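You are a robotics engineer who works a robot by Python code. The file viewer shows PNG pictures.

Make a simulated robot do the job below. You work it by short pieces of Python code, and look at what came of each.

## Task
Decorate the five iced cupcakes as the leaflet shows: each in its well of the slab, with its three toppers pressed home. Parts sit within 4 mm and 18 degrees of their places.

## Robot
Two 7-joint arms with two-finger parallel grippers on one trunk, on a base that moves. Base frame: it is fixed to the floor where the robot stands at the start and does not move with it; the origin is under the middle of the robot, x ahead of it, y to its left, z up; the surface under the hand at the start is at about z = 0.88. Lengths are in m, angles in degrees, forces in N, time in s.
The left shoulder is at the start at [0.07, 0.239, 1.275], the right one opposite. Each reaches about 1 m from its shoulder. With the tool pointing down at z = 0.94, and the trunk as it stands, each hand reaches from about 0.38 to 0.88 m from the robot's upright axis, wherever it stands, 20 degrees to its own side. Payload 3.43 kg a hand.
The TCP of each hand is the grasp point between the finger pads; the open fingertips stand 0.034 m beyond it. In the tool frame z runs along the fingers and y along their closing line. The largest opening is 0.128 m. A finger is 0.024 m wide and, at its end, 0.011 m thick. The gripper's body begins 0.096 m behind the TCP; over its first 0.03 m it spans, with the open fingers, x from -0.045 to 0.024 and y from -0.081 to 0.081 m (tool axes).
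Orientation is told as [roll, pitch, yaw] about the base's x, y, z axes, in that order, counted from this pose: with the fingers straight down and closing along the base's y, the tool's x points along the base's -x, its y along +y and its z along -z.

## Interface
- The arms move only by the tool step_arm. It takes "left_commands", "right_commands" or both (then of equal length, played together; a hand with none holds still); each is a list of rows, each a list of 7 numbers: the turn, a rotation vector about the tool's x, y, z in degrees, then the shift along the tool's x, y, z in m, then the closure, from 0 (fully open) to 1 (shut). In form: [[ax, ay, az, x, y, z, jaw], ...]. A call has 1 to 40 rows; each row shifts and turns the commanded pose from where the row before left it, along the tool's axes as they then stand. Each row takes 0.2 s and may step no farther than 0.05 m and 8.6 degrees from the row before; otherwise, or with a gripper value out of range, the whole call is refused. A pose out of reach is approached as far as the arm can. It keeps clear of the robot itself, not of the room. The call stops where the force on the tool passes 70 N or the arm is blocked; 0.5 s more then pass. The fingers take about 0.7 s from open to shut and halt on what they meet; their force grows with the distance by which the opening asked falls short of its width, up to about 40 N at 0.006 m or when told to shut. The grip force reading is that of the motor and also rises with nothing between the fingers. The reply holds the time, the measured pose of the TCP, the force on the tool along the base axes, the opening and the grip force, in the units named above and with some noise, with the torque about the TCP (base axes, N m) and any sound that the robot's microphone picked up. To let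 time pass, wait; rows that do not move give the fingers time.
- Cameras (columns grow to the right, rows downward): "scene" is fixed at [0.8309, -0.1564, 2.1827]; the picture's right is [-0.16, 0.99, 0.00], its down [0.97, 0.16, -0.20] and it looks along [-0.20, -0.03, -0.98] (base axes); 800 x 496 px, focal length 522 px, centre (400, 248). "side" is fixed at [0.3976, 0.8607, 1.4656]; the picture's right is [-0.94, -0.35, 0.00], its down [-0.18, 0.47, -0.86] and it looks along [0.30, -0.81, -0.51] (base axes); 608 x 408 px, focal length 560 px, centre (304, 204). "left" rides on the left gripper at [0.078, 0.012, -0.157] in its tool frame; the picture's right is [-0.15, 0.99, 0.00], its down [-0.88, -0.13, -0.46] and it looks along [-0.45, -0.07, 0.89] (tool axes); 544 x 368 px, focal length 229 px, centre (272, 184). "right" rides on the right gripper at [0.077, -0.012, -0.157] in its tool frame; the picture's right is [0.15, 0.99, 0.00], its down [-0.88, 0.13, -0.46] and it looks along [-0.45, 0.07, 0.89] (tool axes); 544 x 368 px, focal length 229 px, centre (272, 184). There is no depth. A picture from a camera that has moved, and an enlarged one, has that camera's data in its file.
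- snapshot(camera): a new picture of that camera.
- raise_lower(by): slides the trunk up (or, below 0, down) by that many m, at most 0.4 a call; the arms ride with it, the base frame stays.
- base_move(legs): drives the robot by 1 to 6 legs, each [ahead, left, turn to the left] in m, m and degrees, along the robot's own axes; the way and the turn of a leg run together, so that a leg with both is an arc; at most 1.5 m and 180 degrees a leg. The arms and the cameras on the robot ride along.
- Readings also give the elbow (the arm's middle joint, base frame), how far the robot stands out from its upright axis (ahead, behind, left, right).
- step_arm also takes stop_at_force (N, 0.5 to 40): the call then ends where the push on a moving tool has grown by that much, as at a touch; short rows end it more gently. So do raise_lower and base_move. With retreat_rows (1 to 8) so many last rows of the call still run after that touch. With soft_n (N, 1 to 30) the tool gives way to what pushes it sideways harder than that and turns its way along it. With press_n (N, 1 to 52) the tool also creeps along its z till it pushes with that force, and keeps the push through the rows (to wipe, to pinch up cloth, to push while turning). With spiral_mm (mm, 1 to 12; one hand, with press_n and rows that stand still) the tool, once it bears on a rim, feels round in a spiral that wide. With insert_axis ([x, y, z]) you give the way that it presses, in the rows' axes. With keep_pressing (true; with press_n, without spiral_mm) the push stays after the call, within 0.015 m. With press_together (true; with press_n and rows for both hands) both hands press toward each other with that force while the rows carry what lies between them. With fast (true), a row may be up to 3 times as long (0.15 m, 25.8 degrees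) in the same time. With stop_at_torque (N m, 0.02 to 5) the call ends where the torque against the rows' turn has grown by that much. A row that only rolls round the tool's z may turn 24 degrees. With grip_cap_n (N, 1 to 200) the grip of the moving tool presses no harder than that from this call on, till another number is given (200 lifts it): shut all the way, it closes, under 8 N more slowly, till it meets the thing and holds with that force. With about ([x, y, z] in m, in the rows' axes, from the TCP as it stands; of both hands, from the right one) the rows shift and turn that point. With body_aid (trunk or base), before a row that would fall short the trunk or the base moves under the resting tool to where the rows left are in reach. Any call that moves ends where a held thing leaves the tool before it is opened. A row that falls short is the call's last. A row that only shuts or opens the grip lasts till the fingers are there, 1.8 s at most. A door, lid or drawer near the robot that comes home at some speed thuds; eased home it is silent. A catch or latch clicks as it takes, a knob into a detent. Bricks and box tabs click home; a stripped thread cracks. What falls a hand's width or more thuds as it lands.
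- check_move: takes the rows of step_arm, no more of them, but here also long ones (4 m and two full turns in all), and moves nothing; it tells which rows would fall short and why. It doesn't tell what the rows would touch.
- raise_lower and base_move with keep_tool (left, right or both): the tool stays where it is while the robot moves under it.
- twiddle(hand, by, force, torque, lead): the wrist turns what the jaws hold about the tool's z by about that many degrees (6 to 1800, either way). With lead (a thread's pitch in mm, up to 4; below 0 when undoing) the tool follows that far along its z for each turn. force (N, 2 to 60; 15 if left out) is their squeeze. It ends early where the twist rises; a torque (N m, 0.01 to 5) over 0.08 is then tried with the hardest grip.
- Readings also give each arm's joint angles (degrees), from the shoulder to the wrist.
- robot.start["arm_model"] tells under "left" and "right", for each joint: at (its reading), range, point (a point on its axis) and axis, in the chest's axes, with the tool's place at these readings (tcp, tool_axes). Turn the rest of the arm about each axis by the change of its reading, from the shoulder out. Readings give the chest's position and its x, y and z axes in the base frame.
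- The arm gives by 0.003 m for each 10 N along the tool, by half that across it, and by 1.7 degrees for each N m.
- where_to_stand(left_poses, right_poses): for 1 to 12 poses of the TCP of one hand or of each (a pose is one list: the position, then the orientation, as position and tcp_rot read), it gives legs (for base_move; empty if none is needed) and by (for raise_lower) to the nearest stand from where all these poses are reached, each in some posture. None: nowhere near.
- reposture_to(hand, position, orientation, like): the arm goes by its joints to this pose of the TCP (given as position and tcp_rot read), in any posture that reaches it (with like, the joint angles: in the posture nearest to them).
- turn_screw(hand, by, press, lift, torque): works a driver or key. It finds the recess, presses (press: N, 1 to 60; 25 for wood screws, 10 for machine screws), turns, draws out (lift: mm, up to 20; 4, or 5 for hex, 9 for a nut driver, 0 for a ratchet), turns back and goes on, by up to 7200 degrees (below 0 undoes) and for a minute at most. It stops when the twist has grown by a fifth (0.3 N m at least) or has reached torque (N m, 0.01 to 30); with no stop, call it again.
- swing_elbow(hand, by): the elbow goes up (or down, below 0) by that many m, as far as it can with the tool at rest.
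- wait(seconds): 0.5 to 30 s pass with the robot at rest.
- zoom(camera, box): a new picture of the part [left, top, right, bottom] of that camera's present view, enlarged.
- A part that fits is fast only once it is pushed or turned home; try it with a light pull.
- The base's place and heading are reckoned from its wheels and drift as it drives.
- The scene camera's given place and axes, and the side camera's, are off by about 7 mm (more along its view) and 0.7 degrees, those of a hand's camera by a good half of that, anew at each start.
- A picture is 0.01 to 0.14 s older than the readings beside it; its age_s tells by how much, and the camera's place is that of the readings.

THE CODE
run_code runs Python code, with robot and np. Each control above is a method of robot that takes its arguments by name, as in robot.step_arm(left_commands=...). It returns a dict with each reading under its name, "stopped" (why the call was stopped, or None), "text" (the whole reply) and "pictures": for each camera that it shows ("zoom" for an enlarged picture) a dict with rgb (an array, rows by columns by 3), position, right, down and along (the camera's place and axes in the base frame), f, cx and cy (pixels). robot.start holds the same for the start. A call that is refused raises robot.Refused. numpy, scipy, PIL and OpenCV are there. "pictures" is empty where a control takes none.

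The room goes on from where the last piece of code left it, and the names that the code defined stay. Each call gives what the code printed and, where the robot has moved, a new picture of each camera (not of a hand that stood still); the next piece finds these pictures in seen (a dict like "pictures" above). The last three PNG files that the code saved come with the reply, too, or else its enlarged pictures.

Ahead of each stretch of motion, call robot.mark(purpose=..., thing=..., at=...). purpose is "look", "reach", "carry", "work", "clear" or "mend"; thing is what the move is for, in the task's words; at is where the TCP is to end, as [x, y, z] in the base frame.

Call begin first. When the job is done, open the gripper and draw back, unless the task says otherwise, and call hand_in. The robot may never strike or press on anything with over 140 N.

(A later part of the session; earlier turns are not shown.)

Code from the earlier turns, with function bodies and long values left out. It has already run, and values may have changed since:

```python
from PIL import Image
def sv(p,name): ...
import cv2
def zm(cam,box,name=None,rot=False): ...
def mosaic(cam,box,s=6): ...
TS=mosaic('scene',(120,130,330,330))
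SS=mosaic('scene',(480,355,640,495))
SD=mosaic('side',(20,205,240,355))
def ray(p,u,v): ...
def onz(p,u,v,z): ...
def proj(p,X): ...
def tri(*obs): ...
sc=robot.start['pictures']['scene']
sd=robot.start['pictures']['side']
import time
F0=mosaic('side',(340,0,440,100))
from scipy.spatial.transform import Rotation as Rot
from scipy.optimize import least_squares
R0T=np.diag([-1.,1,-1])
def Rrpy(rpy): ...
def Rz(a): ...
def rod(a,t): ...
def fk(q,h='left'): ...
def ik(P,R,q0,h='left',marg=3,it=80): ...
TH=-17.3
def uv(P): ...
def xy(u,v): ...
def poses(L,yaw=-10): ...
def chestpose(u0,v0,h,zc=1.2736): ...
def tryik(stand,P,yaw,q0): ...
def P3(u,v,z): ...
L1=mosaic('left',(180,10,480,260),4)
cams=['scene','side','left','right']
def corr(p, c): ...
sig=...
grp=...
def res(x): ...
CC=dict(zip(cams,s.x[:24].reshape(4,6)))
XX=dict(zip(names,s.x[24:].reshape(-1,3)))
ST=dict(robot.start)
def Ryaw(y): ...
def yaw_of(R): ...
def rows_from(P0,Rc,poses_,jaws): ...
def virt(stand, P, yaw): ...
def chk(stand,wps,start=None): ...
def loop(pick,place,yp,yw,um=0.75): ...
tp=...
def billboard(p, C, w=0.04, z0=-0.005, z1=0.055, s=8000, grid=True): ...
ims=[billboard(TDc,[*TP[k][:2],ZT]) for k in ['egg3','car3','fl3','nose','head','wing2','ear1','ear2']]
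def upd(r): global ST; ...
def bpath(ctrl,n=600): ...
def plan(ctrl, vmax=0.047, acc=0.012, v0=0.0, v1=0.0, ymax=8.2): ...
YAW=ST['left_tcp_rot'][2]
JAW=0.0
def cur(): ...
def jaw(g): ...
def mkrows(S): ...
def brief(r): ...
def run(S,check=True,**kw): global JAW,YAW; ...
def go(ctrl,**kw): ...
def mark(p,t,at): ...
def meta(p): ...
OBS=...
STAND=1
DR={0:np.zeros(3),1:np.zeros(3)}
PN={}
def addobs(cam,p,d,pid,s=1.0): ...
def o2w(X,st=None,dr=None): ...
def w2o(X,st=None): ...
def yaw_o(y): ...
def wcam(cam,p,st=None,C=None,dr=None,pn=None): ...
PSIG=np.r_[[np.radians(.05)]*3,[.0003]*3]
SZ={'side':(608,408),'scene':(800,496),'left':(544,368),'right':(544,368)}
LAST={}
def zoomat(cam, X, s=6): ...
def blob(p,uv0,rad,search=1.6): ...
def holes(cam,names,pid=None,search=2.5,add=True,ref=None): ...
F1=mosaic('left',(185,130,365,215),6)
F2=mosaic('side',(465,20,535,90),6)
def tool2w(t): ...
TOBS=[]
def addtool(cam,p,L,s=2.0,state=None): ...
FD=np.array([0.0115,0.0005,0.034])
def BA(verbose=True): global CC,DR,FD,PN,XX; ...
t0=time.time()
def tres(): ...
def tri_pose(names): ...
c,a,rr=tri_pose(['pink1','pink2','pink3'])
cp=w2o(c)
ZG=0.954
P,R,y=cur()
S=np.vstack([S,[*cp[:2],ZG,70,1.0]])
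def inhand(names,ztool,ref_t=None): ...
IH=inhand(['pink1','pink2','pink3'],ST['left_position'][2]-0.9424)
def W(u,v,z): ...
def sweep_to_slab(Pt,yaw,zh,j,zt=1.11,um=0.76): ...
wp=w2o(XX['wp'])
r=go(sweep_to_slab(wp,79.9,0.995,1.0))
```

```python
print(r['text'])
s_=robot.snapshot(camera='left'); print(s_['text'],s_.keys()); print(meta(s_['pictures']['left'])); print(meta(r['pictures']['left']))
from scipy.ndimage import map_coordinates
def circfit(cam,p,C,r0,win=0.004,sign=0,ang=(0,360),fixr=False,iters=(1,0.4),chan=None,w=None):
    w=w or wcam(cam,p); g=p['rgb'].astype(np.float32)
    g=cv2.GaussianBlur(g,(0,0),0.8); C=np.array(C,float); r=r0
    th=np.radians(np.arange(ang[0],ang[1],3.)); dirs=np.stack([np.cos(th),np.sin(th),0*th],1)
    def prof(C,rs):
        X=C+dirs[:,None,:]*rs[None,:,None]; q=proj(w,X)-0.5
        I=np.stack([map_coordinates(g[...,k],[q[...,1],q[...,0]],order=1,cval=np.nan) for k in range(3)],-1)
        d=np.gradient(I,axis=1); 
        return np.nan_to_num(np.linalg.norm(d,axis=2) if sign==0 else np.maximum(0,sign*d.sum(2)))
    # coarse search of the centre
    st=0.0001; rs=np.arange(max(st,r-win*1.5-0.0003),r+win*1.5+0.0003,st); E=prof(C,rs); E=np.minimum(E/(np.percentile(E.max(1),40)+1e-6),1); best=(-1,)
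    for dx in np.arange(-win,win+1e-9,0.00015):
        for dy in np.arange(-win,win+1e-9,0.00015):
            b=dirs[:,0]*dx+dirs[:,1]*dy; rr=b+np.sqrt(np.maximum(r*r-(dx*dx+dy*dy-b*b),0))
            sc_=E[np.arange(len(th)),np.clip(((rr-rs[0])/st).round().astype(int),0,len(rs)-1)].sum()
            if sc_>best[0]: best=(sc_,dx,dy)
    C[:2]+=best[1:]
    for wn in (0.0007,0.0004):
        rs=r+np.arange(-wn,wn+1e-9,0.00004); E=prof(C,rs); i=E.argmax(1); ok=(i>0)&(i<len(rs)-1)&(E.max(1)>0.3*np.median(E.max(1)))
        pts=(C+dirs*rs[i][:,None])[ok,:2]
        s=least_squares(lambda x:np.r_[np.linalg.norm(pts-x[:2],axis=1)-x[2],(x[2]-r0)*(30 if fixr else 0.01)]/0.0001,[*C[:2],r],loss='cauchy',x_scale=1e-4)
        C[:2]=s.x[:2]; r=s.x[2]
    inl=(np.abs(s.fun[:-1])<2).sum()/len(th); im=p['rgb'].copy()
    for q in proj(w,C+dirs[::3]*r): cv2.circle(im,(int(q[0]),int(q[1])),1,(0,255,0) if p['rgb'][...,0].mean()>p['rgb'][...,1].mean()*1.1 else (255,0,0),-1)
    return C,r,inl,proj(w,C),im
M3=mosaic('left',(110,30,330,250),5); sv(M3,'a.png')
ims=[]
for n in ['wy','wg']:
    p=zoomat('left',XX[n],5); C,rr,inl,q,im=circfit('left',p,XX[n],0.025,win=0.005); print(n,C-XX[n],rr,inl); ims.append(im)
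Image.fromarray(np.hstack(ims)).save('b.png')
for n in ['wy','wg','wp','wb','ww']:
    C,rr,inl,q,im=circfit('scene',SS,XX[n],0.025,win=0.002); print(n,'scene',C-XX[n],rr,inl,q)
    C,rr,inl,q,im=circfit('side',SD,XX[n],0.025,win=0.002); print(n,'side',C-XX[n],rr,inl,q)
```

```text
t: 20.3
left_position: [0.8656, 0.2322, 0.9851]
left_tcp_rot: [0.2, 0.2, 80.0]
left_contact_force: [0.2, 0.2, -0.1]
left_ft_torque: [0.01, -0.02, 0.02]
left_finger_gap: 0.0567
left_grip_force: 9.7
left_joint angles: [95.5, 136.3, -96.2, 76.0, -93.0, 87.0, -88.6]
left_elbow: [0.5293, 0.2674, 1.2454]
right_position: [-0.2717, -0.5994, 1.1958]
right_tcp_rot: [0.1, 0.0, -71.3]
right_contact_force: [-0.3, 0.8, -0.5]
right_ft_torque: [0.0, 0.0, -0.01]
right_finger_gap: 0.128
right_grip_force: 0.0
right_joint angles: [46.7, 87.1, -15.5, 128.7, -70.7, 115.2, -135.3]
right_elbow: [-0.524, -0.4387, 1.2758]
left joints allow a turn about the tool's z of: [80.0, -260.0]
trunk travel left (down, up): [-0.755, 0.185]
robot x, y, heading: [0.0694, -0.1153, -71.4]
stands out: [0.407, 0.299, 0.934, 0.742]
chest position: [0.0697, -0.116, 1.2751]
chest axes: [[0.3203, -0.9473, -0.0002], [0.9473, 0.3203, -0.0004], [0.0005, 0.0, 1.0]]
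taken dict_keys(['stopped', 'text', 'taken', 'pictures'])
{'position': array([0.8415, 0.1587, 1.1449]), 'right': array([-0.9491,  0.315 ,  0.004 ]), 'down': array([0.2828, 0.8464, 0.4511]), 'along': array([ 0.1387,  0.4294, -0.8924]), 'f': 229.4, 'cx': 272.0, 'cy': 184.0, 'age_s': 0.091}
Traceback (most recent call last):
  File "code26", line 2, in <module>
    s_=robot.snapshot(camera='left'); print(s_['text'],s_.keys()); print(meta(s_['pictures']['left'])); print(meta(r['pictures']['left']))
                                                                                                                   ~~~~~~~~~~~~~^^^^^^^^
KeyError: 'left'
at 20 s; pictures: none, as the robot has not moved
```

```python
Mt=np.stack([[-0.15,0.99,0.0],[-0.88,-0.13,-0.46],[-0.45,-0.07,0.89]],1)
b=robot.start['pictures']['left']; R0_=Rrpy(robot.start['left_tcp_rot']); P0=np.array(robot.start['left_position'])
Mt=R0_.T@np.stack([b['right'],b['down'],b['along']],1); ct=R0_.T@(b['position']-P0); print(Mt,ct)
def pose_from(p):
    M=np.stack([p['right'],p['down'],p['along']],1); R=Rot.from_matrix(M@Mt.T).as_matrix(); return np.array(p['position'])-R@ct,R
def rpy(R): return Rot.from_matrix(R@R0T).as_euler('xyz',degrees=True)
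for p in [seen['left']]+[robot.snapshot(camera='left')['pictures']['left'] for i in range(5)]:
    P_,R_=pose_from(p); print(P_,rpy(R_))
```

```text
[[-0.146  -0.8799 -0.4522]
 [ 0.9893 -0.1305 -0.0653]
 [-0.0016 -0.4568  0.8896]] [ 0.0781  0.0102 -0.1572]
[0.8644 0.233  0.9872] [ 0.1929  0.3387 80.0347]
[0.8644 0.233  0.9872] [ 0.1929  0.3387 80.0347]
[0.8644 0.233  0.9872] [ 0.1929  0.3387 80.0347]
[0.8644 0.233  0.9872] [ 0.1929  0.3387 80.0347]
[0.8644 0.233  0.9872] [ 0.1929  0.3387 80.0347]
[0.8644 0.233  0.9872] [ 0.1929  0.3387 80.0347]
at 20 s; pictures: none, as the robot has not moved
```

```python
for i in range(2):
    r=upd(robot.wait(seconds=0.5)); p=robot.snapshot(camera='left')['pictures']['left']; P_,R_=pose_from(p)
    print(r['t'],r['left_position'],r['left_tcp_rot'],'pic',P_,rpy(R_),r['left_joint angles'],r['chest position'],r['right_position'])
b=robot.start['pictures']['right']; print(Rrpy(robot.start['right_tcp_rot']).T@(b['position']-np.array(robot.start['right_position'])))
```

```text
20.8 [0.8657, 0.232, 0.9851] [0.2, 0.3, 80.0] pic [0.8644 0.2329 0.9873] [ 0.2035  0.3514 80.0285] [95.4, 136.2, -96.2, 76.1, -93.0, 87.0, -88.6] [0.0697, -0.1159, 1.2751] [-0.2717, -0.5993, 1.1958]
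21.3 [0.8657, 0.232, 0.9851] [0.2, 0.3, 80.0] pic [0.8645 0.2329 0.9873] [ 0.2002  0.3543 80.028 ] [95.4, 136.2, -96.2, 76.0, -93.0, 87.0, -88.6] [0.0697, -0.1159, 1.2751] [-0.2717, -0.5993, 1.1958]
[ 0.0773 -0.0122 -0.156 ]
at 21 s; pictures: scene, side
```

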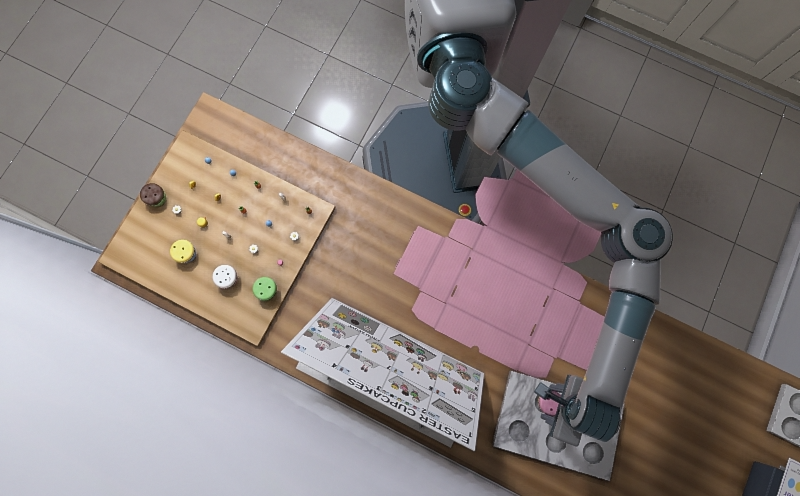

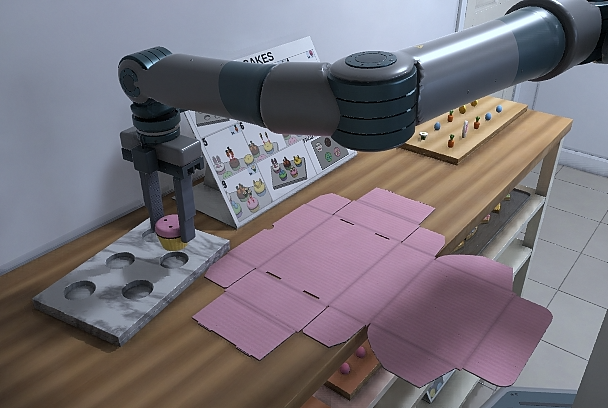

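```python
from scipy.ndimage import map_coordinates
def circfit(cam,p,C,r0,win=0.004,sign=0,ang=(0,360),fixr=False,w=None):
    w=w or wcam(cam,p); g=p['rgb'].astype(np.float32)
    g=cv2.GaussianBlur(g,(0,0),0.8); C=np.array(C,float); r=r0
    th=np.radians(np.arange(ang[0],ang[1],3.)); dirs=np.stack([np.cos(th),np.sin(th),0*th],1)
    def prof(C,rs):
        X=C+dirs[:,None,:]*rs[None,:,None]; q=proj(w,X)-0.5
        I=np.stack([map_coordinates(g[...,k],[q[...,1],q[...,0]],order=1,cval=np.nan) for k in range(3)],-1)
        d=np.gradient(I,axis=1)
        return np.nan_to_num(np.linalg.norm(d,axis=2) if sign==0 else np.maximum(0,sign*d.sum(2)))
    st=0.0001; rs=np.arange(max(st,r-win*1.5-0.0003),r+win*1.5+0.0003,st); E=prof(C,rs); E=np.minimum(E/(np.percentile(E.max(1),40)+1e-6),1); best=(-1,)
    for dx in np.arange(-win,win+1e-9,0.00015):
        for dy in np.arange(-win,win+1e-9,0.00015):
            b=dirs[:,0]*dx+dirs[:,1]*dy; rr=b+np.sqrt(np.maximum(r*r-(dx*dx+dy*dy-b*b),0))
            sc_=E[np.arange(len(th)),np.clip(((rr-rs[0])/st).round().astype(int),0,len(rs)-1)].sum()
            if sc_>best[0]: best=(sc_,dx,dy)
    C[:2]+=best[1:]
    for wn in (0.0007,0.0004):
        rs=r+np.arange(-wn,wn+1e-9,0.00004); E=prof(C,rs); i=E.argmax(1); ok=(i>0)&(i<len(rs)-1)&(E.max(1)>0.3*np.median(E.max(1)))
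        pts=(C+dirs*rs[i][:,None])[ok,:2]
        s=least_squares(lambda x:np.r_[np.linalg.norm(pts-x[:2],axis=1)-x[2],(x[2]-r0)*(30 if fixr else 0.01)]/0.0001,[*C[:2],r],loss='cauchy',x_scale=1e-4)
        C[:2]=s.x[:2]; r=s.x[2]
    inl=(np.abs(s.fun[:-1])<2).sum()/len(th); im=p['rgb'].copy()
    for q in proj(w,C+dirs[::3]*r): cv2.circle(im,(int(q[0]),int(q[1])),1,(0,255,0) if p['rgb'][...,0].mean()>p['rgb'][...,1].mean()*1.1 else (255,0,0),-1)
    return C,r,inl,proj(w,C),im
ct=np.array([0.078,0.012,-0.157])
def cur():
    p=robot.snapshot(camera='left')['pictures']['left'] if LAST.get('t')!=ST['t'] else LAST['snap']
    LAST['t']=ST['t']; LAST['snap']=p; P,R=pose_from(p); y=yaw_of(R); return P,R,y+360*round((YAW-y)/360)
def zoomat(cam,X,s=6):
    if cam=='left': cur(); base=meta(LAST['snap'])
    else: base=meta(robot.start['pictures'][cam])
    u,v=proj(wcam(cam,base),X); W_,H=SZ[cam]; w,h=int(W_/s),int(H/s)
    l=int(np.clip(round(u-w/2),0,W_-w)); t=int(np.clip(round(v-h/2),0,H-h))
    return robot.zoom(camera=cam,box=[l,t,l+w,t+h])['pictures']['zoom']
for o in TOBS:
    src={0:L1,1:F1}[o['st']]; Pn,Rn=pose_from(src); print(o['st'],Pn-o['P'],rpy(Rn)); o['P'],o['R']=Pn,Rn
print(cur()[0]-ST['left_position'])
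M3=mosaic('left',(110,30,330,250),5); sv(M3,'a.png')
ims=[]
for n in ['wy','wg']:
    p=zoomat('left',XX[n],5); C,rr,inl,q,im=circfit('left',p,XX[n],0.025,win=0.005); print(n,C-XX[n],rr,inl); ims.append(im)
for n in ['wy','wg','wp','wb','ww']:
    C,rr,inl,q,im=circfit('scene',SS,XX[n],0.025,win=0.002); print(n,'scene',C-XX[n],rr,inl,q)
    C,rr,inl,q,im=circfit('side',SD,XX[n],0.025,win=0.002); print(n,'side',C-XX[n],rr,inl,q)
Image.fromarray(np.hstack(ims)).save('b.png')
```

```text
1 [0.0015 0.0004 0.0003] [-0.0825 -0.1985 69.8863]
1 [0.0015 0.0004 0.0003] [-0.0825 -0.1985 69.8863]
1 [0.0015 0.0004 0.0003] [-0.0825 -0.1985 69.8863]
1 [0.0015 0.0004 0.0003] [-0.0825 -0.1985 69.8863]
1 [0.0015 0.0004 0.0003] [-0.0825 -0.1985 69.8863]
0 [-0.0001 -0.0018  0.0002] [-0.   0.1 -0. ]
0 [-0.0001 -0.0018  0.0002] [-0.   0.1 -0. ]
0 [-0.0001 -0.0018  0.0002] [-0.   0.1 -0. ]
0 [-0.0001 -0.0018  0.0002] [-0.   0.1 -0. ]
0 [-0.0001 -0.0018  0.0002] [-0.   0.1 -0. ]
0 [-0.0001 -0.0018  0.0002] [-0.   0.1 -0. ]
[0.0005 0.0005 0.0024]
wy [0.0009 0.0059 0.    ] 0.024300209573046502 0.75
wg [0.0009 0.0054 0.    ] 0.024676559213453277 0.4583333333333333
wy scene [ 0.0001 -0.0003  0.    ] 0.024429826634034375 0.75 [233.9055 455.5007]
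wy side [ 0.0003 -0.0005  0.    ] 0.024917647984456604 0.6083333333333333 [811.3552 178.6056]
wg scene [0.0002 0.0004 0.    ] 0.024809404733759123 0.45 [610.1763 350.6755]
wg side [ 0.0003 -0.0003  0.    ] 0.024904171533342786 0.6333333333333333 [705.6442 505.9599]
wp scene [ 0. -0.  0.] 0.02450403453628565 0.5083333333333333 [389.6923 285.5727]
wp side [ 0.0003 -0.0004  0.    ] 0.024917098079736535 0.5666666666666667 [923.4931 328.9576]
wb scene [ 0.0001 -0.0001  0.    ] 0.024402036924873496 0.7833333333333333 [455.8341 521.1168]
wb side [ 0.0004 -0.0003  0.    ] 0.024950823496981293 0.7666666666666667 [600.5268 332.8963]
ww scene [-0.     -0.0002  0.    ] 0.024415034707700494 0.7666666666666667 [678.9522 587.1459]
ww side [ 0.0004 -0.0004  0.    ] 0.02494661334416185 0.7166666666666667 [357.4231 510.6254]
at 21 s; pictures: a.png, b.png
```

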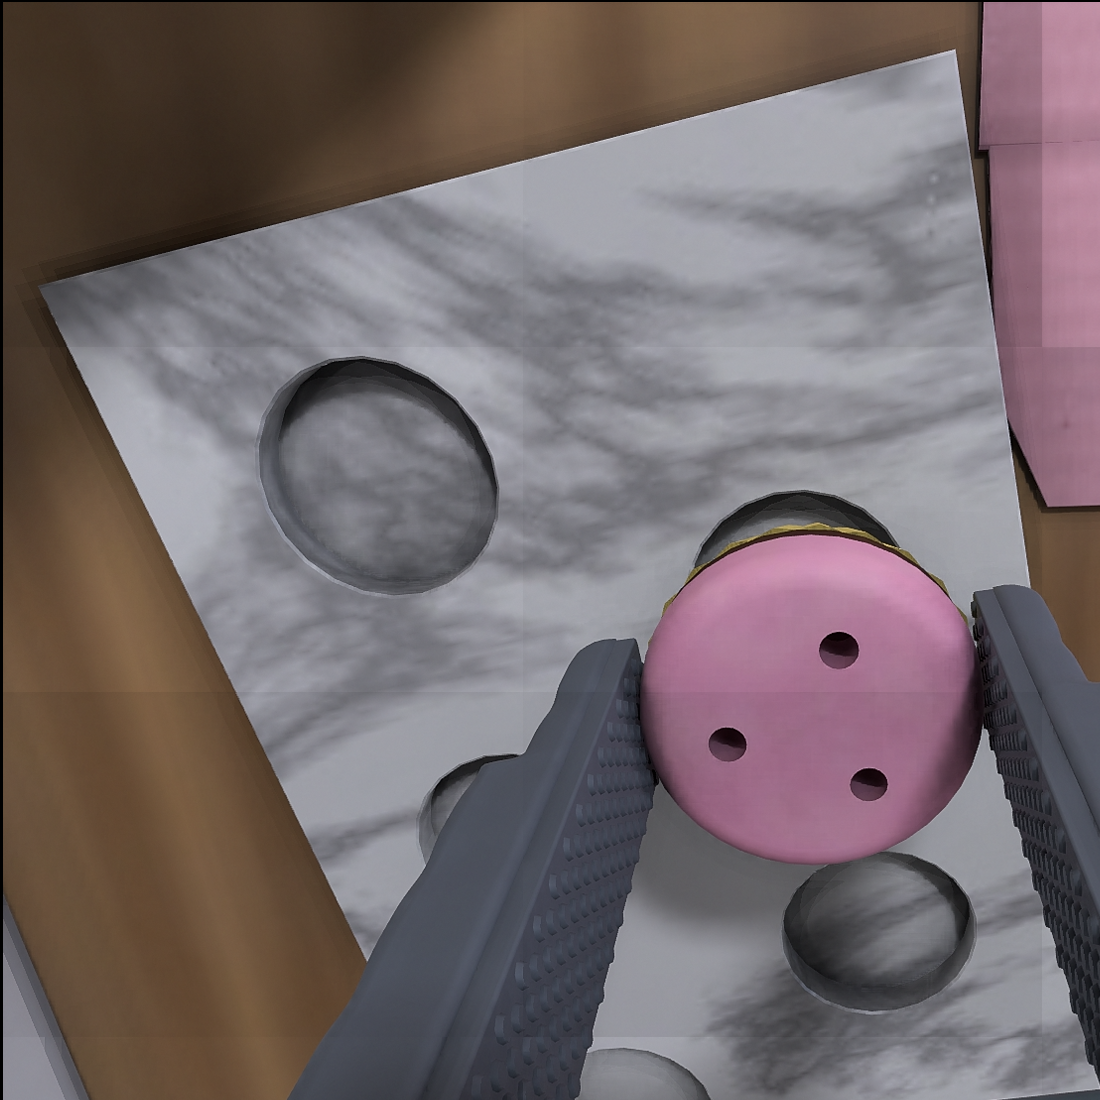

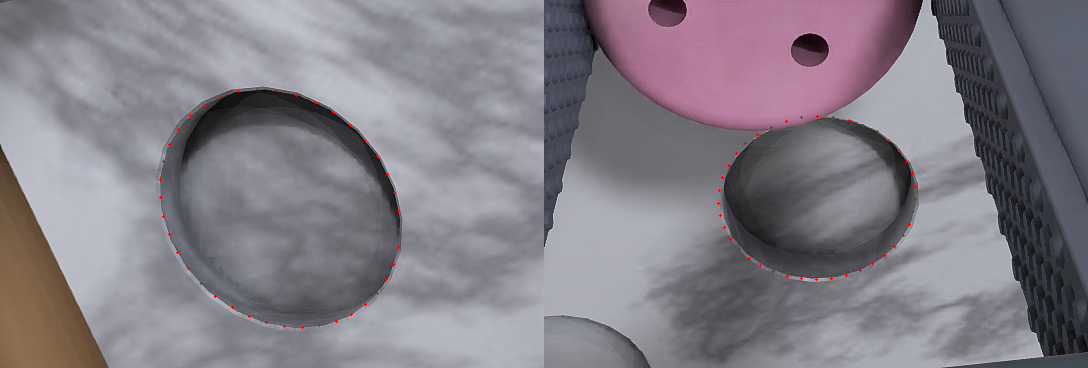

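```python
pid='left%.1f'%ST['t']
addobs('left',M3,{'c_nr':(956,49),'c_fr':(41,285.5)},pid,1.5)
for n in ['wy','wg']:
    p=zoomat('left',XX[n],5); C,rr,inl,q,im=circfit('left',p,XX[n]+[0.001,0.006,0],0.0245,win=0.002); print(n,C-XX[n],rr,inl); addobs('left',p,{n:q},pid,1.5)
BA(); tres()
for n in ['wp','wy','wg','wb','ww','c_nr','c_fr','c_nl','c_fl','br1']: print(n,XX[n],w2o(XX[n]))
p=zoomat('left',XX['wp'],5); C,rr,inl,q,im=circfit('left',p,XX['wp'],0.0245,win=0.002,ang=(200,310),fixr=True); print(C-XX['wp'],rr,inl)
def holes_t(ref,z):
    # holes of the held cupcake, in the tool frame
    P,R,y=cur(); p=zoomat('left',tool2w(np.mean(list(ref.values()),0))); w=wcam('left',p); out={}
    Rw=Rz(np.degrees(DR[STAND][2]))@R; Pw=o2w(P)
    wt={**w,'position':Rw.T@(w['position']-Pw)*[1,1,1],'right':Rw.T@w['right'],'down':Rw.T@w['down'],'along':Rw.T@w['along']}
    for n,t in ref.items():
        C,rr,inl,q,im=circfit('left',p,[t[0],t[1],z],0.003,win=0.0025,w=wt); out[n]=C; print(n,C,round(rr*1e3,2),round(inl,2))
    return out
IH=holes_t(IH,0.0122); print(np.mean(list(IH.values()),0))
Image.fromarray(im).save('a.png')
```

```text
wy [0.0009 0.0059 0.    ] 0.02426924058910237 0.8833333333333333
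wg [0.0005 0.0055 0.    ] 0.024317243700068224 0.8166666666666667
left [-0.1512  0.2095 -0.3373] [-1.7671 -0.9135  3.0704] +- [0.0828 0.0547 0.0537] [0.2431 0.4294 0.681 ] FD [0.0113 0.0013 0.0341]
drift 1 [ 0.5497 -3.3169] -1.1854365595843255 +- [0.6305 1.0833] 0.08019994179852652
rms 0.36 [] tool 1.3
pic noise {'L2': ([0.02, 0.11, -0.01], [0.4, -0.1, -0.2])}
left 1 1 1 [-0.1  1.8]
left 1 1 -1 [-1.5 -1.4]
side 1 -1 -1 [-0.1 -1.3]
side 1 1 -1 [-1.3  1.3]
side 1 -1 1 [-0.  -0.8]
side 0 -1 -1 [3.1 1.7]
side 0 1 -1 [-3.9  2. ]
left 0 1 1 [-0.7  0.5]
left 0 -1 1 [-1.2  1. ]
left 0 1 -1 [ 1.  -1.1]
left 0 -1 -1 [-0.9  1.7]
wp [0.8771 0.2162 0.9001] [0.8695 0.2362 0.9001]
wy [0.9514 0.1619 0.9001] [0.9449 0.1834 0.9001]
wg [0.8879 0.3056 0.9001] [0.8784 0.3258 0.9001]
wb [0.9622 0.2513 0.9001] [0.9538 0.273  0.9001]
ww [0.973  0.3408 0.9   ] [0.9628 0.3627 0.9   ]
c_nr [0.8164 0.1272 0.8998] [0.8106 0.1459 0.8998]
c_fr [0.9944 0.1068 0.9003] [0.989  0.1292 0.9003]
c_nl [0.8499 0.4058 0.9003] [0.8384 0.4251 0.9003]
c_fl [1.0282 0.3842 0.9003] [1.0171 0.4072 0.9003]
br1 [ 0.5166 -0.831   0.9424] [ 0.5307 -0.8183  0.9424]
[-0.0002 -0.0002  0.    ] 0.024500005070611872 0.8378378378378378
pink1 [0.0126 0.0059 0.0122] 3.08 1.0
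pink2 [-0.0114  0.0078  0.0122] 3.08 1.0
pink3 [-0.001  -0.0139  0.0122] 3.07 1.0
[ 0.0001 -0.0001  0.0122]
at 21 s; pictures: a.png
```

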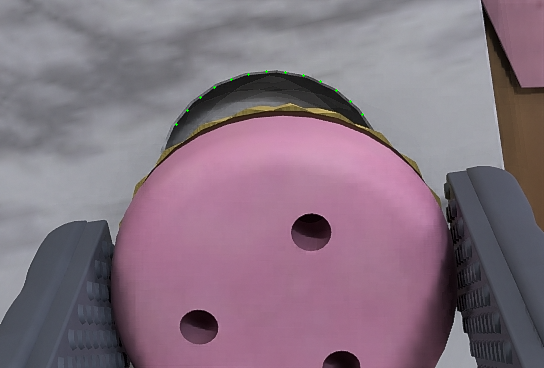

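```python
wp=w2o(XX['wp']); P,R,y=cur(); print(P,rpy(R))
mark('carry','pink cupcake',[*wp[:2],0.946])
r=go([[*wp[:2],P[2]-0.008,80.1,1],[*wp[:2],P[2]-0.016,80.1,1],[*wp[:2],0.955,80.1,1],[*wp[:2],0.940,80.1,1]],vmax=0.005,stop_at_force=4)
P,R,y=cur(); print(P,rpy(R),P[:2]-wp[:2])
```

```text
[0.8662 0.2325 0.9875] [ 0.2002  0.3543 80.028 ]
t 24.2 P [0.8695, 0.2351, 0.9443] rot [0.2, 0.3, 79.9] F [0.3, 0.1, -0.2] T [0.01, 0.0, 0.02] gap 0.0567 grip 9.2 q [99.2, 135.5, -101.4, 73.2, -94.6, 83.7, -90.1] stop stopped in row 11 (left hand): the force on the tool changed by as much as was asked; the commanded pose now lies on the row's line, as far along as the tool got
    ["left joints allow a turn about the tool's z of: [80.0, -270.0]", "stopped in row 11 (left hand): the force on the tool changed by as much as was asked; the commanded pose now lies on the row's line, as far along as the tool got"]
[0.8706 0.2346 0.946 ] [ 0.1923  0.3739 79.8783] [ 0.0011 -0.0016]
at 24 s; pictures: scene, left, side
```

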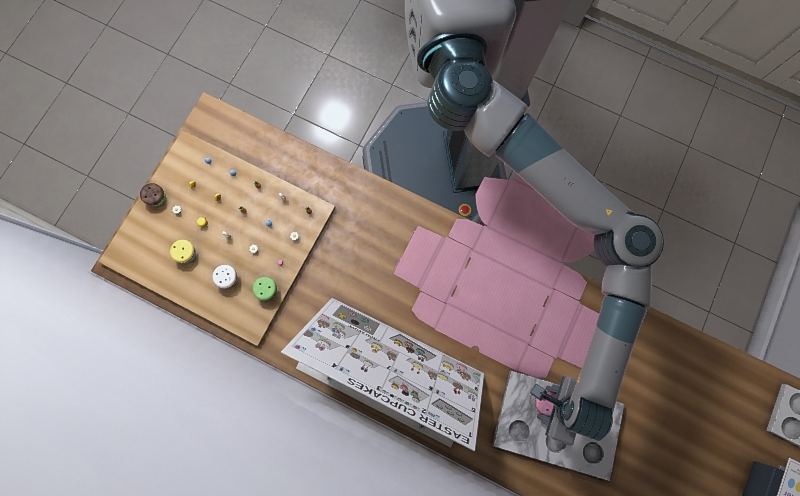

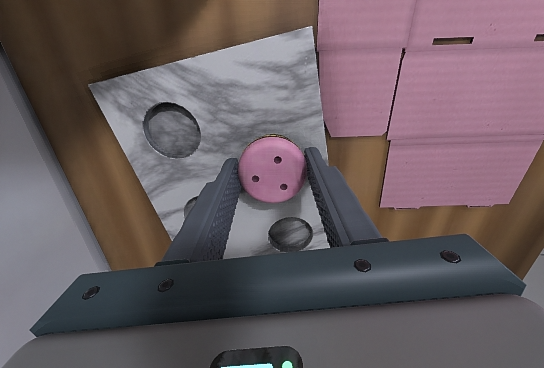

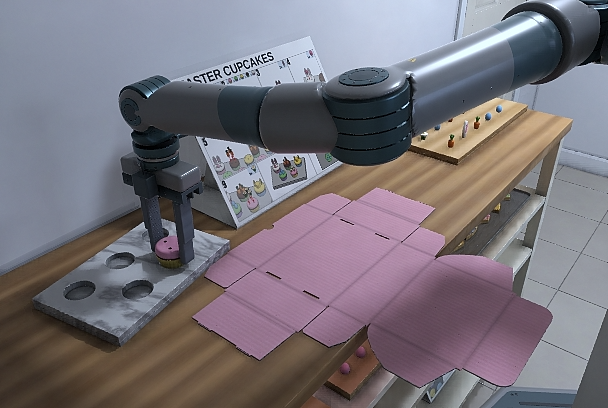

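```python
def wells(names,add=True,win=0.003):
    pid='left%.1f'%ST['t']; offs=[]
    for n in names:
        p=zoomat('left',XX[n],4.2); C,rr,inl,q,im=circfit('left',p,XX[n],0.0243,win=win); print(n,((C-XX[n])*1e3).round(2),round(rr*1e3,2),round(inl,2))
        if inl>0.55:
            offs.append(C-XX[n])
            if add: addobs('left',p,{n:q},pid,1.5)
    return np.mean(offs,0) if offs else None
off=wells(['wy','wg'])
IH2=holes_t(IH,0.0122); c=tool2w(np.mean(list(IH2.values()),0)); print('cupcake - well',(c-XX['wp']-off)*1e3)
sv(zoomat('side',XX['wp']+[0,0,0.015]),'a.png')
```

```text
wy [ 0.67 -1.57  0.  ] 24.55 0.84
wg [ 0.45 -0.9   0.  ] 24.61 0.84
pink1 [0.0127 0.0059 0.0122] 3.08 1.0
pink2 [-0.0114  0.0078  0.0122] 3.09 1.0
pink3 [-0.0009 -0.0139  0.0122] 3.09 1.0
cupcake - well [ 0.5364 -0.6024 33.6686]
at 24 s; pictures: a.png
```

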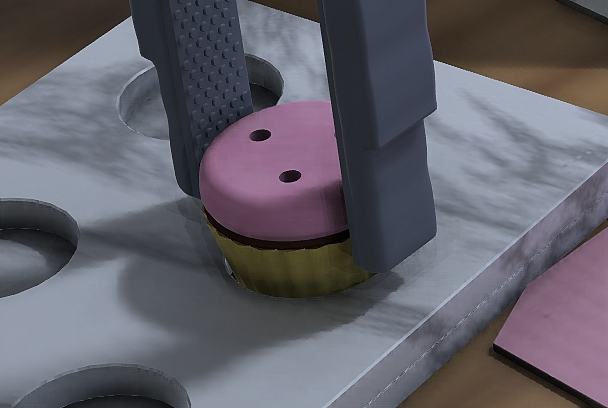

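```python
PSIG=np.r_[[np.radians(.06)]*3,[.0009]*3]
LF=[tri((wcam('scene',sc),*a),(wcam('side',sd),*b))[0] for a,b in [((281,353),(310.5,36)),((474.5,450),(169.5,80.5)),((484.5,373.5),(237,228)),((332,298),(357,154))]]
print([ (uv(x).round(3),x[2].round(3)) for x in LF])
def boxpts(x,y,z,n=5): return np.array(np.meshgrid(np.linspace(*x,n),np.linspace(*y,n),np.linspace(*z,n))).reshape(3,-1).T
def toolpts(j,held=None):
    g=0.064*(1-j) if held is None else max(0.064*(1-j),held[0])
    L=[boxpts((-.012,.012),(g,g+.016),(-.096,.034),4),boxpts((-.012,.012),(-g-.016,-g),(-.096,.034),4),boxpts((-.03,.024),(-.075,.075),(-.145,-.096),7),boxpts((-.055,0),(-.02,.02),(-.14,-.10),3),boxpts((.06,.10),(-.008,.032),(-.19,-.145),3),boxpts((-.05,.05),(-.05,.05),(-.29,-.15),4)]
    if held is not None: L.append(boxpts((-held[0],held[0]),(-held[0],held[0]),(0,held[1]),3))
    return np.vstack(L)
OBST={}   # name: (xy world, radius, top z)
def clearance(S,held=None,skip=()):
    best={}
    for s in S:
        X=o2w(s[:3]+toolpts(s[4],held)@Ryaw(s[3]).T); U=X@Rz(-TH).T
        a=LF[3]; e1=LF[2]-LF[3]; e2=LF[0]-LF[3]; t1=np.clip((X-a)@e1/(e1@e1),0,1); t2=np.clip((X-a)@e2/(e2@e2),0,1)
        d={'leaflet':np.linalg.norm(X-a-t1[:,None]*e1-t2[:,None]*e2,axis=1).min(),'wall':1.005-U[:,0].max()}
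        for n,(c,rad,zt) in OBST.items():
            if n in skip: continue
            dr=np.linalg.norm(X[:,:2]-c[:2],axis=1)-rad; dz=X[:,2]-zt; d[n]=np.where((dr>0)&(dz>0),np.hypot(dr,dz),np.maximum(dr,dz)).min()
        for n,v in d.items(): best[n]=min(best.get(n,9),v)
    return {n:round(float(v),3) for n,v in sorted(best.items(),key=lambda t:t[1])[:4]}
def go(ctrl,held=None,skip=(),minc=None,**kw):
    P,R,y=cur(); pk={k:kw.pop(k) for k in ('vmax','acc','v0','v1') if k in kw}
    S=plan([[*P,y,JAW]]+[list(c) for c in ctrl],**pk); c=clearance(S,held,skip); print('rows',len(S),'clear',c)
    if minc is not None and min(c.values())<minc: raise RuntimeError('too close')
    r0=np.array(ST['left_position']); r=run(S,**kw); print('   step err mm',((np.array(r['left_position'])-r0-(S[-1,:3]-P))*1e3).round(1)); return r
def cup_pose(key):
    X=np.array([XX[key+str(i)] for i in (1,2,3)])
    if key in('y','w'):
        m=(X[0]+X[2])/2; f=X[1]-m; e=X[2]-X[0]; n=np.array([-e[1],e[0],0]); n/=np.linalg.norm(n); n*=np.sign(n@f)
        return m,n,np.degrees(np.arctan2(n[1],n[0])),np.linalg.norm(e),f@n
    return tri_pose([key+str(i) for i in (1,2,3)])
for k in 'yw':
    m,n,a,e,f=cup_pose(k); C,rr,inl,q,im=circfit('scene',TS,m+n*0.009-[0,0,0.007],0.028,win=0.003); print(k,m,a,e,f,'centre',C,rr,inl,(C-m)@n)
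    XX['C'+k]=C
for k in ('g','br'): XX['C'+k]=tri_pose([k+str(i) for i in (1,2,3)])[0]
for k in ('y','w','g','br'): OBST['C'+k]=(XX['C'+k],0.028,0.9425)
HT={'egg':(.008,.022),'car':(.007,.033),'ear':(.008,.046),'win':(.010,.027),'fl1':(.0105,.017),'fl2':(.0105,.017),'fl3':(.0105,.017),'hea':(.0115,.024),'nos':(.007,.014)}
TP={k:onz(wcam('scene',TS),v[0],v[1],v[2]+0.001) for k,v in tp.items()}
for k,v in TP.items(): OBST[k]=(v,HT[k[:3]][0],0.898+HT[k[:3]][1])
OBST['Cpink']=(XX['wp'],0.028,0.935)
def release(thing,gap,dz=0.06,nopen=1):
    P,R,y=cur(); j=jaw(gap); mark('clear',thing,P+[0,0,dz])
    S=np.vstack([[[*P,y,j]]*nopen,plan([[*P,y,j],[*(P+[0,0,dz]),y,j]])]); return run(S)
def sweep_to_tray(Pt,yaw,zh,j,zt=1.11,um=0.76):
    P,R,y=cur()
    return [[*P[:2],max(P[2]+0.02,zt-0.03),y,JAW],[*P[:2],zt,y,JAW],[*W(um,0.25,zt),(2*y+yaw)/3,(JAW+j)/2],[*W(um,-0.15,zt),(y+2*yaw)/3,j],[*Pt[:2],zt,yaw,j],[*Pt[:2],zh+0.04,yaw,j],[*Pt[:2],zh,yaw,j]]
r=release('pink cupcake',0.074,0.05)
c=w2o(XX['Cy']); mark('reach','yellow cupcake',[*c[:2],ZG])
r=go(sweep_to_tray(c,116,1.005,jaw(0.078)),skip=('Cpink',),minc=0.015)
```

```text
[(array([ 0.929, -0.111]), np.float64(1.146)), (array([0.927, 0.31 ]), np.float64(1.146)), (array([0.775, 0.311]), np.float64(0.885)), (array([ 0.778, -0.11 ]), np.float64(0.885))]
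y [ 0.6646 -0.7199  0.9423] 139.1833812208736 0.033683041233731746 0.013910219506563452 centre [ 0.6598 -0.7137  0.9353] 0.028294979397642257 0.5416666666666666 0.007623865639273569
w [ 0.7108 -0.6083  0.9423] 123.48507237983748 0.021838575195631788 0.024142740691697216 centre [ 0.7037 -0.5996  0.9353] 0.027623184444793343 0.5583333333333333 0.011213792109336589
t 25.7 P [0.8681, 0.2342, 0.9958] rot [-0.2, 0.1, 79.9] F [-0.7, 0.9, -0.2] T [0.0, 0.0, 0.01] gap 0.0738 grip 0.2 q [95.1, 136.0, -95.2, 75.4, -93.0, 87.4, -89.1] stop None
    ["left joints allow a turn about the tool's z of: [80.0, -260.0]"]
rows 28 clear {'Cy': 0.031, 'leaflet': 0.054, 'head': 0.059, 'Cw': 0.059}
t 32.6 P [0.6715, -0.6978, 0.9973] rot [-0.5, -0.2, 115.9] F [0.1, -0.2, 0.1] T [0.02, -0.04, 0.01] gap 0.0774 grip 0.0 q [79.0, 38.9, -73.7, 63.2, -102.2, 94.6, 29.8] stop None
    ["left joints allow a turn about the tool's z of: [200.0, -140.0]"]
   step err mm [ 1.2  0.1 -8.2]
at 33 s; pictures: scene, left, side
```

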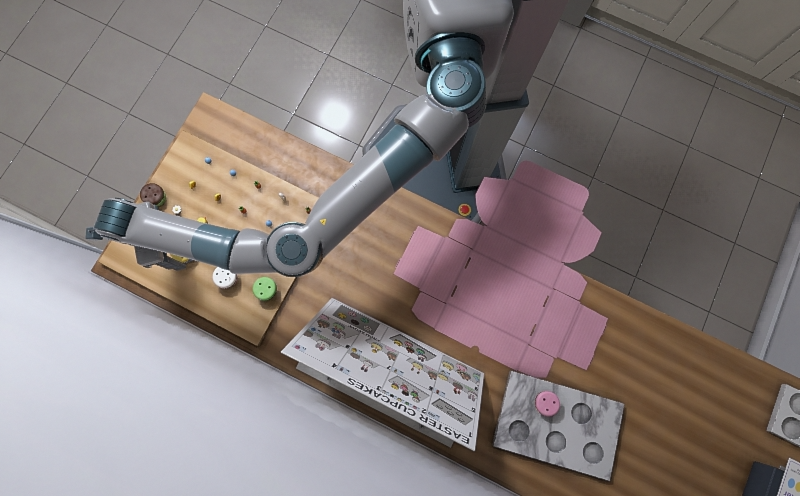

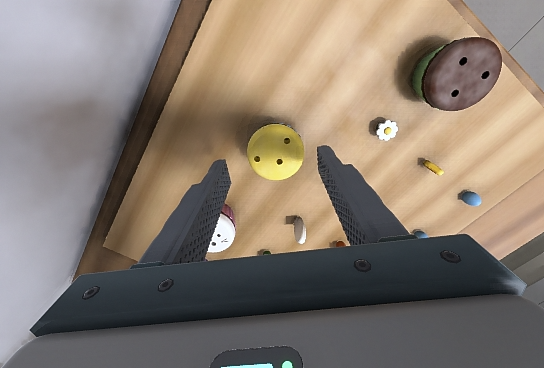

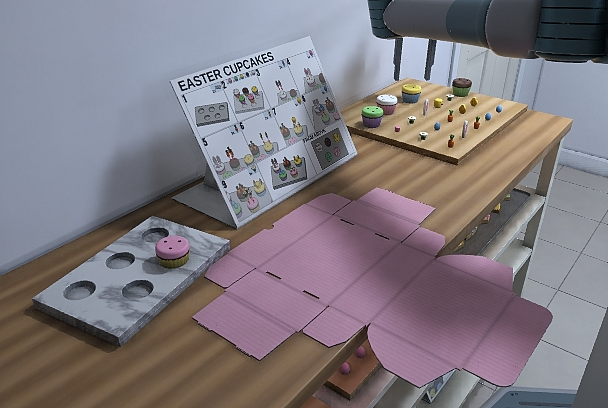

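```python
def holes2(cam,names,ref=None,win=0.004,add=True,z=None,s=1.0):
    X=np.array([XX[n] if ref is None else ref[n] for n in names]); p=zoomat(cam,X.mean(0)); out={}; ob={}; im=p['rgb'].copy()
    for n,x in zip(names,X):
        C,rr,inl,q,_=circfit(cam,p,x,0.00305,win=win); print('  ',cam,n,((C-x)*1e3)[:2].round(2),'r',round(rr*1e3,2),'inl',round(inl,2))
        if inl>0.6: out[n]=C; ob[n]=q; cv2.drawMarker(im,tuple(int(a) for a in q),(0,255,255),cv2.MARKER_CROSS,10,1)
    if add: addobs(cam,p,ob,cam+'%.1f'%ST['t'] if cam=='left' else cam+'0',s)
    LAST['im']=im; return out
# pink cupcake in its well: new points
for n,t in IH2.items(): pass
h=holes2('left',['y1','y2','y3']); i1=LAST['im']; holes2('left',['br1','br2','br3']); i2=LAST['im']
BA()
h=holes2('left',['y1','y2','y3'],add=False)
m=(h['y1']+h['y3'])/2; n=h['y2']-m; n/=np.linalg.norm(n); p=zoomat('left',XX['Cy'],5)
C,rr,inl,q,im=circfit('left',p,m+n*0.008-[0,0,0.007],0.028,win=0.002); print(C,rr,inl,(C-m)@n,m+n*0.008,np.degrees(np.arctan2(n[1],n[0])))
Image.fromarray(np.hstack([i1,im])).save('a.png')
```

```text
left y1 [-0.22  0.82] r 3.07 inl 1.0
   left y2 [-0.36  0.95] r 3.06 inl 1.0
   left y3 [-0.25  0.84] r 3.06 inl 1.0
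   left br1 [-0.97 -0.2 ] r 3.07 inl 1.0
   left br2 [-0.76 -0.09] r 3.07 inl 1.0
   left br3 [-0.76 -0.18] r 3.07 inl 1.0
left [-0.121   0.1105 -0.3045] [-1.444  -0.8172  3.7071] +- [0.0942 0.067  0.0552] [0.2823 0.4555 0.7462] FD [0.0112 0.0011 0.0341]
drift 1 [ 0.3214 -2.6296] -1.219522037041821 +- [0.8141 1.3896] 0.08408975569096935
rms 0.31 [] tool 1.3
pic noise {'L2': ([0.01, 0.08, -0.02], [2.0, -0.5, -0.8])}
   left y1 [-0.08  0.7 ] r 3.06 inl 1.0
   left y2 [-0.11  0.76] r 3.06 inl 1.0
   left y3 [-0.06  0.74] r 3.05 inl 1.0
[ 0.6588 -0.715   0.9353] 0.02810791693146894 0.5166666666666667 0.006213999385734633 [ 0.6577 -0.7134  0.9423] 139.18057580876152
at 33 s; pictures: a.png
```

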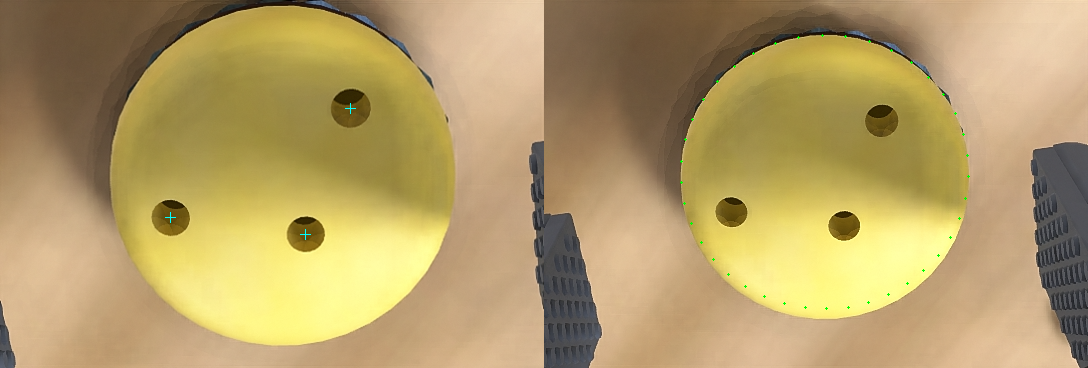

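```python
def revolve(prof,n=72):
    th=np.linspace(0,2*np.pi,n,endpoint=False)
    return np.array([[r*np.cos(t),r*np.sin(t),z] for r,z in prof for t in th])
def rounded(r,z0,z1,f,f0=0):
    L=[(r-f+f*np.cos(a),z1-f+f*np.sin(a)) for a in np.linspace(0,np.pi/2,7)]
    return L+([(r-f0+f0*np.cos(a),z0+f0-f0*np.sin(a)) for a in np.linspace(0,np.pi/2,5)] if f0 else [(r,z0)])
def chroma(rgb):
    g=cv2.GaussianBlur(rgb.astype(np.float32),(0,0),0.8)+6; l=np.log(g); return np.stack([l[...,0]-l[...,1],l[...,2]-l[...,1],0.35*l[...,1]],-1)
def silfit(w,model,C,win=0.003,free='xy',yaw=0,excl=None,fine=(5,3),maskfn=None,scale=1.0):
    # w: camera with rgb (in the frame of C); model: points about C
    F=chroma(w['rgb']); C=np.array(C,float); th=np.radians(np.arange(0,360,3.)); D=np.stack([np.cos(th),np.sin(th)],1)
    def pts(x): return proj(w,C+x[:3]+(model*[x[4],x[4],1])@Rz(yaw+x[3]*1e3).T)
    def sup(x):
        q=pts(x); H=cv2.convexHull(q.astype(np.float32))[:,0,:].astype(float); return H
    def samples(x):
        H=sup(x); E=np.roll(H,-1,0)-H; L=np.linalg.norm(E,axis=1); s=np.r_[0,np.cumsum(L)]; t=np.linspace(0,s[-1],120,endpoint=False); i=np.clip(np.searchsorted(s,t,'right')-1,0,len(H)-1)
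        Q=H[i]+E[i]*((t-s[i])/np.maximum(L[i],1e-9))[:,None]; Tn=np.roll(Q,-1,0)-np.roll(Q,1,0); N=np.stack([Tn[:,1],-Tn[:,0]],1); N/=np.linalg.norm(N,axis=1)[:,None]
        if ((Q-Q.mean(0))*N).sum()<0: N=-N
        return Q,N
    def prof(Q,N,rs):
        X=Q[:,None,:]+N[:,None,:]*rs[None,:,None]-0.5
        I=np.stack([map_coordinates(F[...,k],[X[...,1],X[...,0]],order=1,cval=np.nan) for k in range(3)],-1)
        return np.nan_to_num(np.linalg.norm(np.gradient(I,axis=1),axis=2))
    x=np.array([0,0,0,0,scale],float); Q,N=samples(x); ppm=w['f']/((C-w['position'])@w['along']); R_=int(win*ppm*1.5)+2
    keep=lambda Q,N: np.ones(len(Q),bool) if excl is None else ~excl(Q,N)
    rs=np.arange(-R_,R_+.1,0.5); E=prof(Q,N,rs); E=np.minimum(E/(np.percentile(E.max(1),30)+1e-9),1)*keep(Q,N)[:,None]; q0=proj(w,C); best=(-1,)
    ax=[np.array([1,0,0.]),np.array([0,1,0.])] if 'x' in free and 'y' in free else None
    if ax is None:
        d=C-w['position']; e=np.array([d[1],-d[0],0]); ax=[e/np.linalg.norm(e),np.array([0,0,1.])]
    J=np.stack([(proj(w,C+a*1e-3)-q0)/1e-3 for a in ax],1)
    for a in np.arange(-win,win+1e-9,0.6/ppm):
        for b in np.arange(-win,win+1e-9,0.6/ppm):
            k=np.clip(((N@(J@[a,b])+R_)*2).round().astype(int),0,len(rs)-1); v=E[np.arange(len(Q)),k].sum()
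            if v>best[0]: best=(v,a,b)
    base=np.array(ax); ex=[i for i,ch in ((3,'a'),(4,'s')) if ch in free]
    def full(p): xx=x.copy(); xx[:3]=p[:2]@base; xx[ex]=p[2:]; return xx
    par=np.r_[best[1:],x[ex]]
    for wn in fine:
        Q,N=samples(full(par)); rs=np.arange(-wn,wn+.01,0.2); E=prof(Q,N,rs); i=E.argmax(1); ok=(i>0)&(i<len(rs)-1)&(E.max(1)>0.25*np.median(E.max(1)))&keep(Q,N)
        G=(Q+N*rs[i][:,None])[ok]
        def rf(p):
            H=sup(full(p)); E_=np.roll(H,-1,0)-H; L=np.linalg.norm(E_,axis=1); m=L>0.05; n=np.stack([E_[m,1],-E_[m,0]],1)/L[m,None]
            if (((H[m]-H.mean(0))*n).sum())<0: n=-n
            return (G@n.T-(H[m]*n).sum(1)).max(1)
        s=least_squares(rf,par,loss='cauchy',f_scale=0.7,x_scale=[1e-4,1e-4]+[{3:1e-3,4:0.01}[i] for i in ex],diff_step=None,jac=lambda p:np.stack([(rf(p+h*e)-rf(p-h*e))/(2*h) for e,h in zip(np.eye(len(p)),[3e-5,3e-5]+[{3:5e-4,4:3e-3}[i] for i in ex])],1)); par=s.x
    xx=full(par); im=w['rgb'].copy(); Q,N=samples(xx)
    for q in Q[::2]: cv2.circle(im,(int(q[0]),int(q[1])),1,(255,0,255),-1)
    return dict(C=C+xx[:3],yaw=yaw+xx[3]*1e3,s=xx[4],inl=float((np.abs(s.fun)<1.2).sum()/keep(Q,N).sum()),im=im)
CUP=revolve(rounded(0.028,-0.011,0,0.006))
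ims=[]
hb=holes2('left',['br1','br2','br3'],add=False); cb=np.mean(list(hb.values()),0)
f=silfit(wcam('left',zoomat('left',cb,4)),CUP,cb,free='xys'); print((f['C']-cb)*1e3,f['s'],f['inl']); ims.append(f['im'])
f=silfit(wcam('left',zoomat('left',XX['Cy'],5)),CUP,m+n*0.008,free='xys'); print((f['C']-m)@n,f['C']-m-n*((f['C']-m)@n),f['s'],f['inl']); ims.append(f['im'])
cy_=f['C']
Image.fromarray(np.hstack(ims)).save('a.png')
```

```text
left br1 [-0.35  0.44] r 3.06 inl 1.0
   left br2 [-0.3   0.48] r 3.06 inl 1.0
   left br3 [-0.28  0.44] r 3.06 inl 1.0
[-0.1021 -0.0276  0.    ] 1.0108215314411895 0.8666666666666667
0.0069368375491219506 [-0.0001 -0.0001 -0.    ] 1.0131612202175158 0.8583333333333333
at 33 s; pictures: a.png
```

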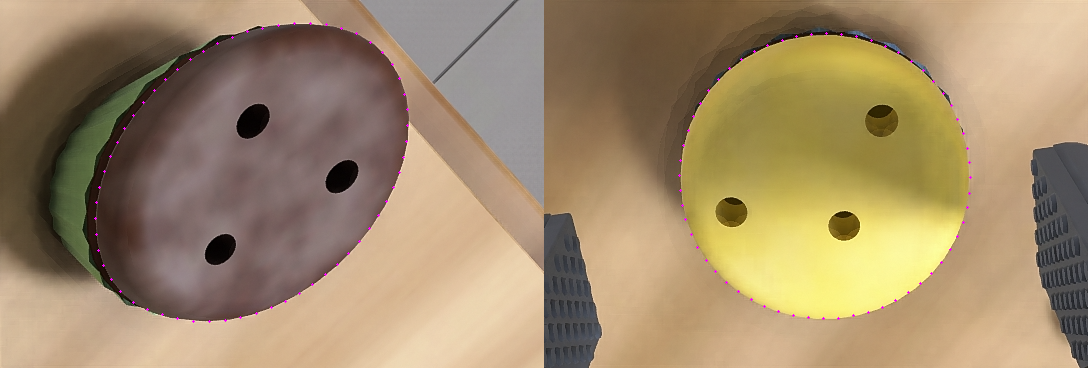

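```python
def grasp_cup(name,cw,yaw):
    c=w2o(cw); P,R,y=cur(); mark('reach',name,[*c[:2],ZG])
    S=plan([[*P,y,JAW],[*c[:2],(P[2]+ZG)/2+0.01,yaw,JAW],[*c[:2],ZG,yaw,jaw(0.072)]]); S=np.vstack([S,[*c[:2],ZG,yaw,1.0]])
    return run(S,grip_cap_n=8)
def to_tool(Xw):
    P,R,y=cur(); return (w2o(Xw)-P)@R
r=grasp_cup('yellow cupcake',cy_,116)
assert 0.053<r['left_finger_gap']<0.06
IH=holes_t({k:to_tool(v) for k,v in h.items()},0.0115); OBST.pop('Cy')
wy=w2o(XX['wy']); mark('carry','yellow cupcake',[*wy[:2],0.946])
r=go(sweep_to_slab(wy,149.9,0.998,1.0),held=(0.028,0.056),minc=0.012)
```

```text
t 34.1 P [0.6687, -0.6989, 0.9549] rot [0.1, -0.4, 116.4] F [0.0, 1.2, 0.0] T [-0.01, -0.01, -0.02] gap 0.0627 grip 0.1 q [75.8, 38.1, -74.1, 61.7, -102.9, 90.9, 29.5] stop None
    ["left joints allow a turn about the tool's z of: [200.0, -140.0]"]
Traceback (most recent call last):
  File "code36", line 8, in <module>
    assert 0.053<r['left_finger_gap']<0.06
           ^^^^^^^^^^^^^^^^^^^^^^^^^^^^^^^
AssertionError
at 34 s; pictures: scene, left, side
```

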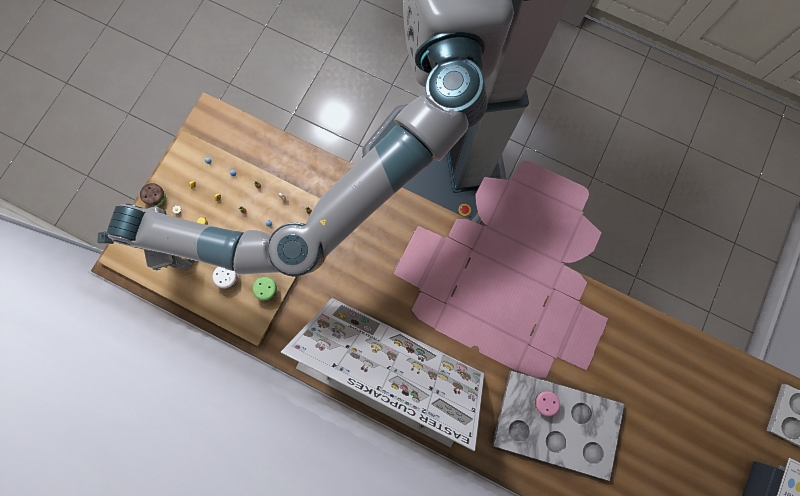

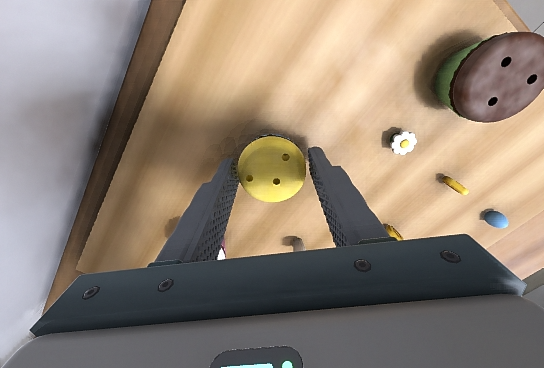

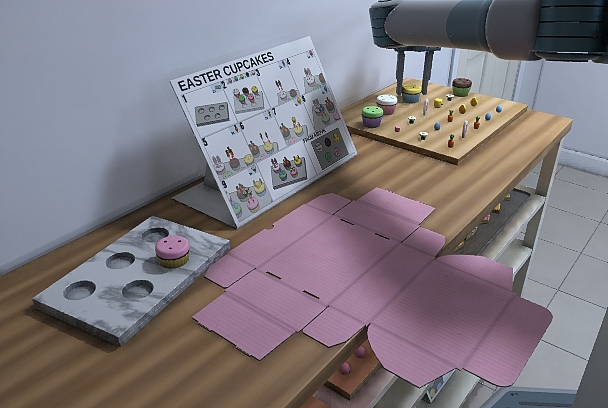

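```python
def mkrows(S):
    P,R,y=cur(); E=Rot.from_matrix(R@Ryaw(y).T).as_rotvec()*EGAIN[0]; E0=Rot.from_matrix(R@Ryaw(y).T).as_rotvec()
    Q=np.vstack([[*P,y],S[:,:4]]); mv=(np.abs(np.diff(Q,axis=0))>1e-7).any(1); fr=np.cumsum(mv)/max(1,mv.sum())
    rows=rows_from(P,R,[(s[:3],Rot.from_rotvec(E0-E*f_).as_matrix()@Ryaw(s[3])) for f_,s in zip(fr,S)],np.clip(S[:,4],0,1))
    return [r_ if m_ else [0.,0.,0.,0.,0.,0.,r_[6]] for r_,m_ in zip(rows,mv)]
EGAIN=[0.5]
r=upd(robot.step_arm(left_commands=[[0,0,0,0,0,0,1.0]],grip_cap_n=8)); brief(r)
assert 0.053<r['left_finger_gap']<0.06
IH=holes_t({k:to_tool(v) for k,v in h.items()},0.0125); OBST.pop('Cy')
wy=w2o(XX['wy']); mark('carry','yellow cupcake',[*wy[:2],0.946])
r=go(sweep_to_slab(wy,150.2,0.998,1.0),held=(0.028,0.056),minc=0.012)
```

```text
t 34.9 P [0.6691, -0.6985, 0.9549] rot [0.1, -0.4, 116.4] F [-1.0, 0.0, 0.4] T [0.0, -0.02, -0.02] gap 0.0565 grip 9.6 q [75.7, 38.2, -74.1, 61.8, -103.0, 90.9, 29.6] stop None
    ["left joints allow a turn about the tool's z of: [200.0, -140.0]"]
y1 [0.0137 0.0125 0.0125] 3.07 1.0
y2 [-0.006   0.0028  0.0125] 3.07 1.0
y3 [-0.0001 -0.0183  0.0125] 3.06 0.91
rows 28 clear {'head': 0.034, 'leaflet': 0.034, 'Cpink': 0.037, 'wall': 0.046}
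t 41.8 P [0.9466, 0.1818, 0.9923] rot [-0.2, -0.2, 149.8] F [-0.5, -0.1, -0.8] T [0.01, 0.02, -0.02] gap 0.0565 grip 9.7 q [90.6, 122.7, -98.1, 61.5, -86.8, 83.3, -20.0] stop None
    ["left joints allow a turn about the tool's z of: [150.0, -190.0]"]
   step err mm [ 1.9 -0.9 -5.7]
at 42 s; pictures: scene, left, side, 379_zoom.png
```

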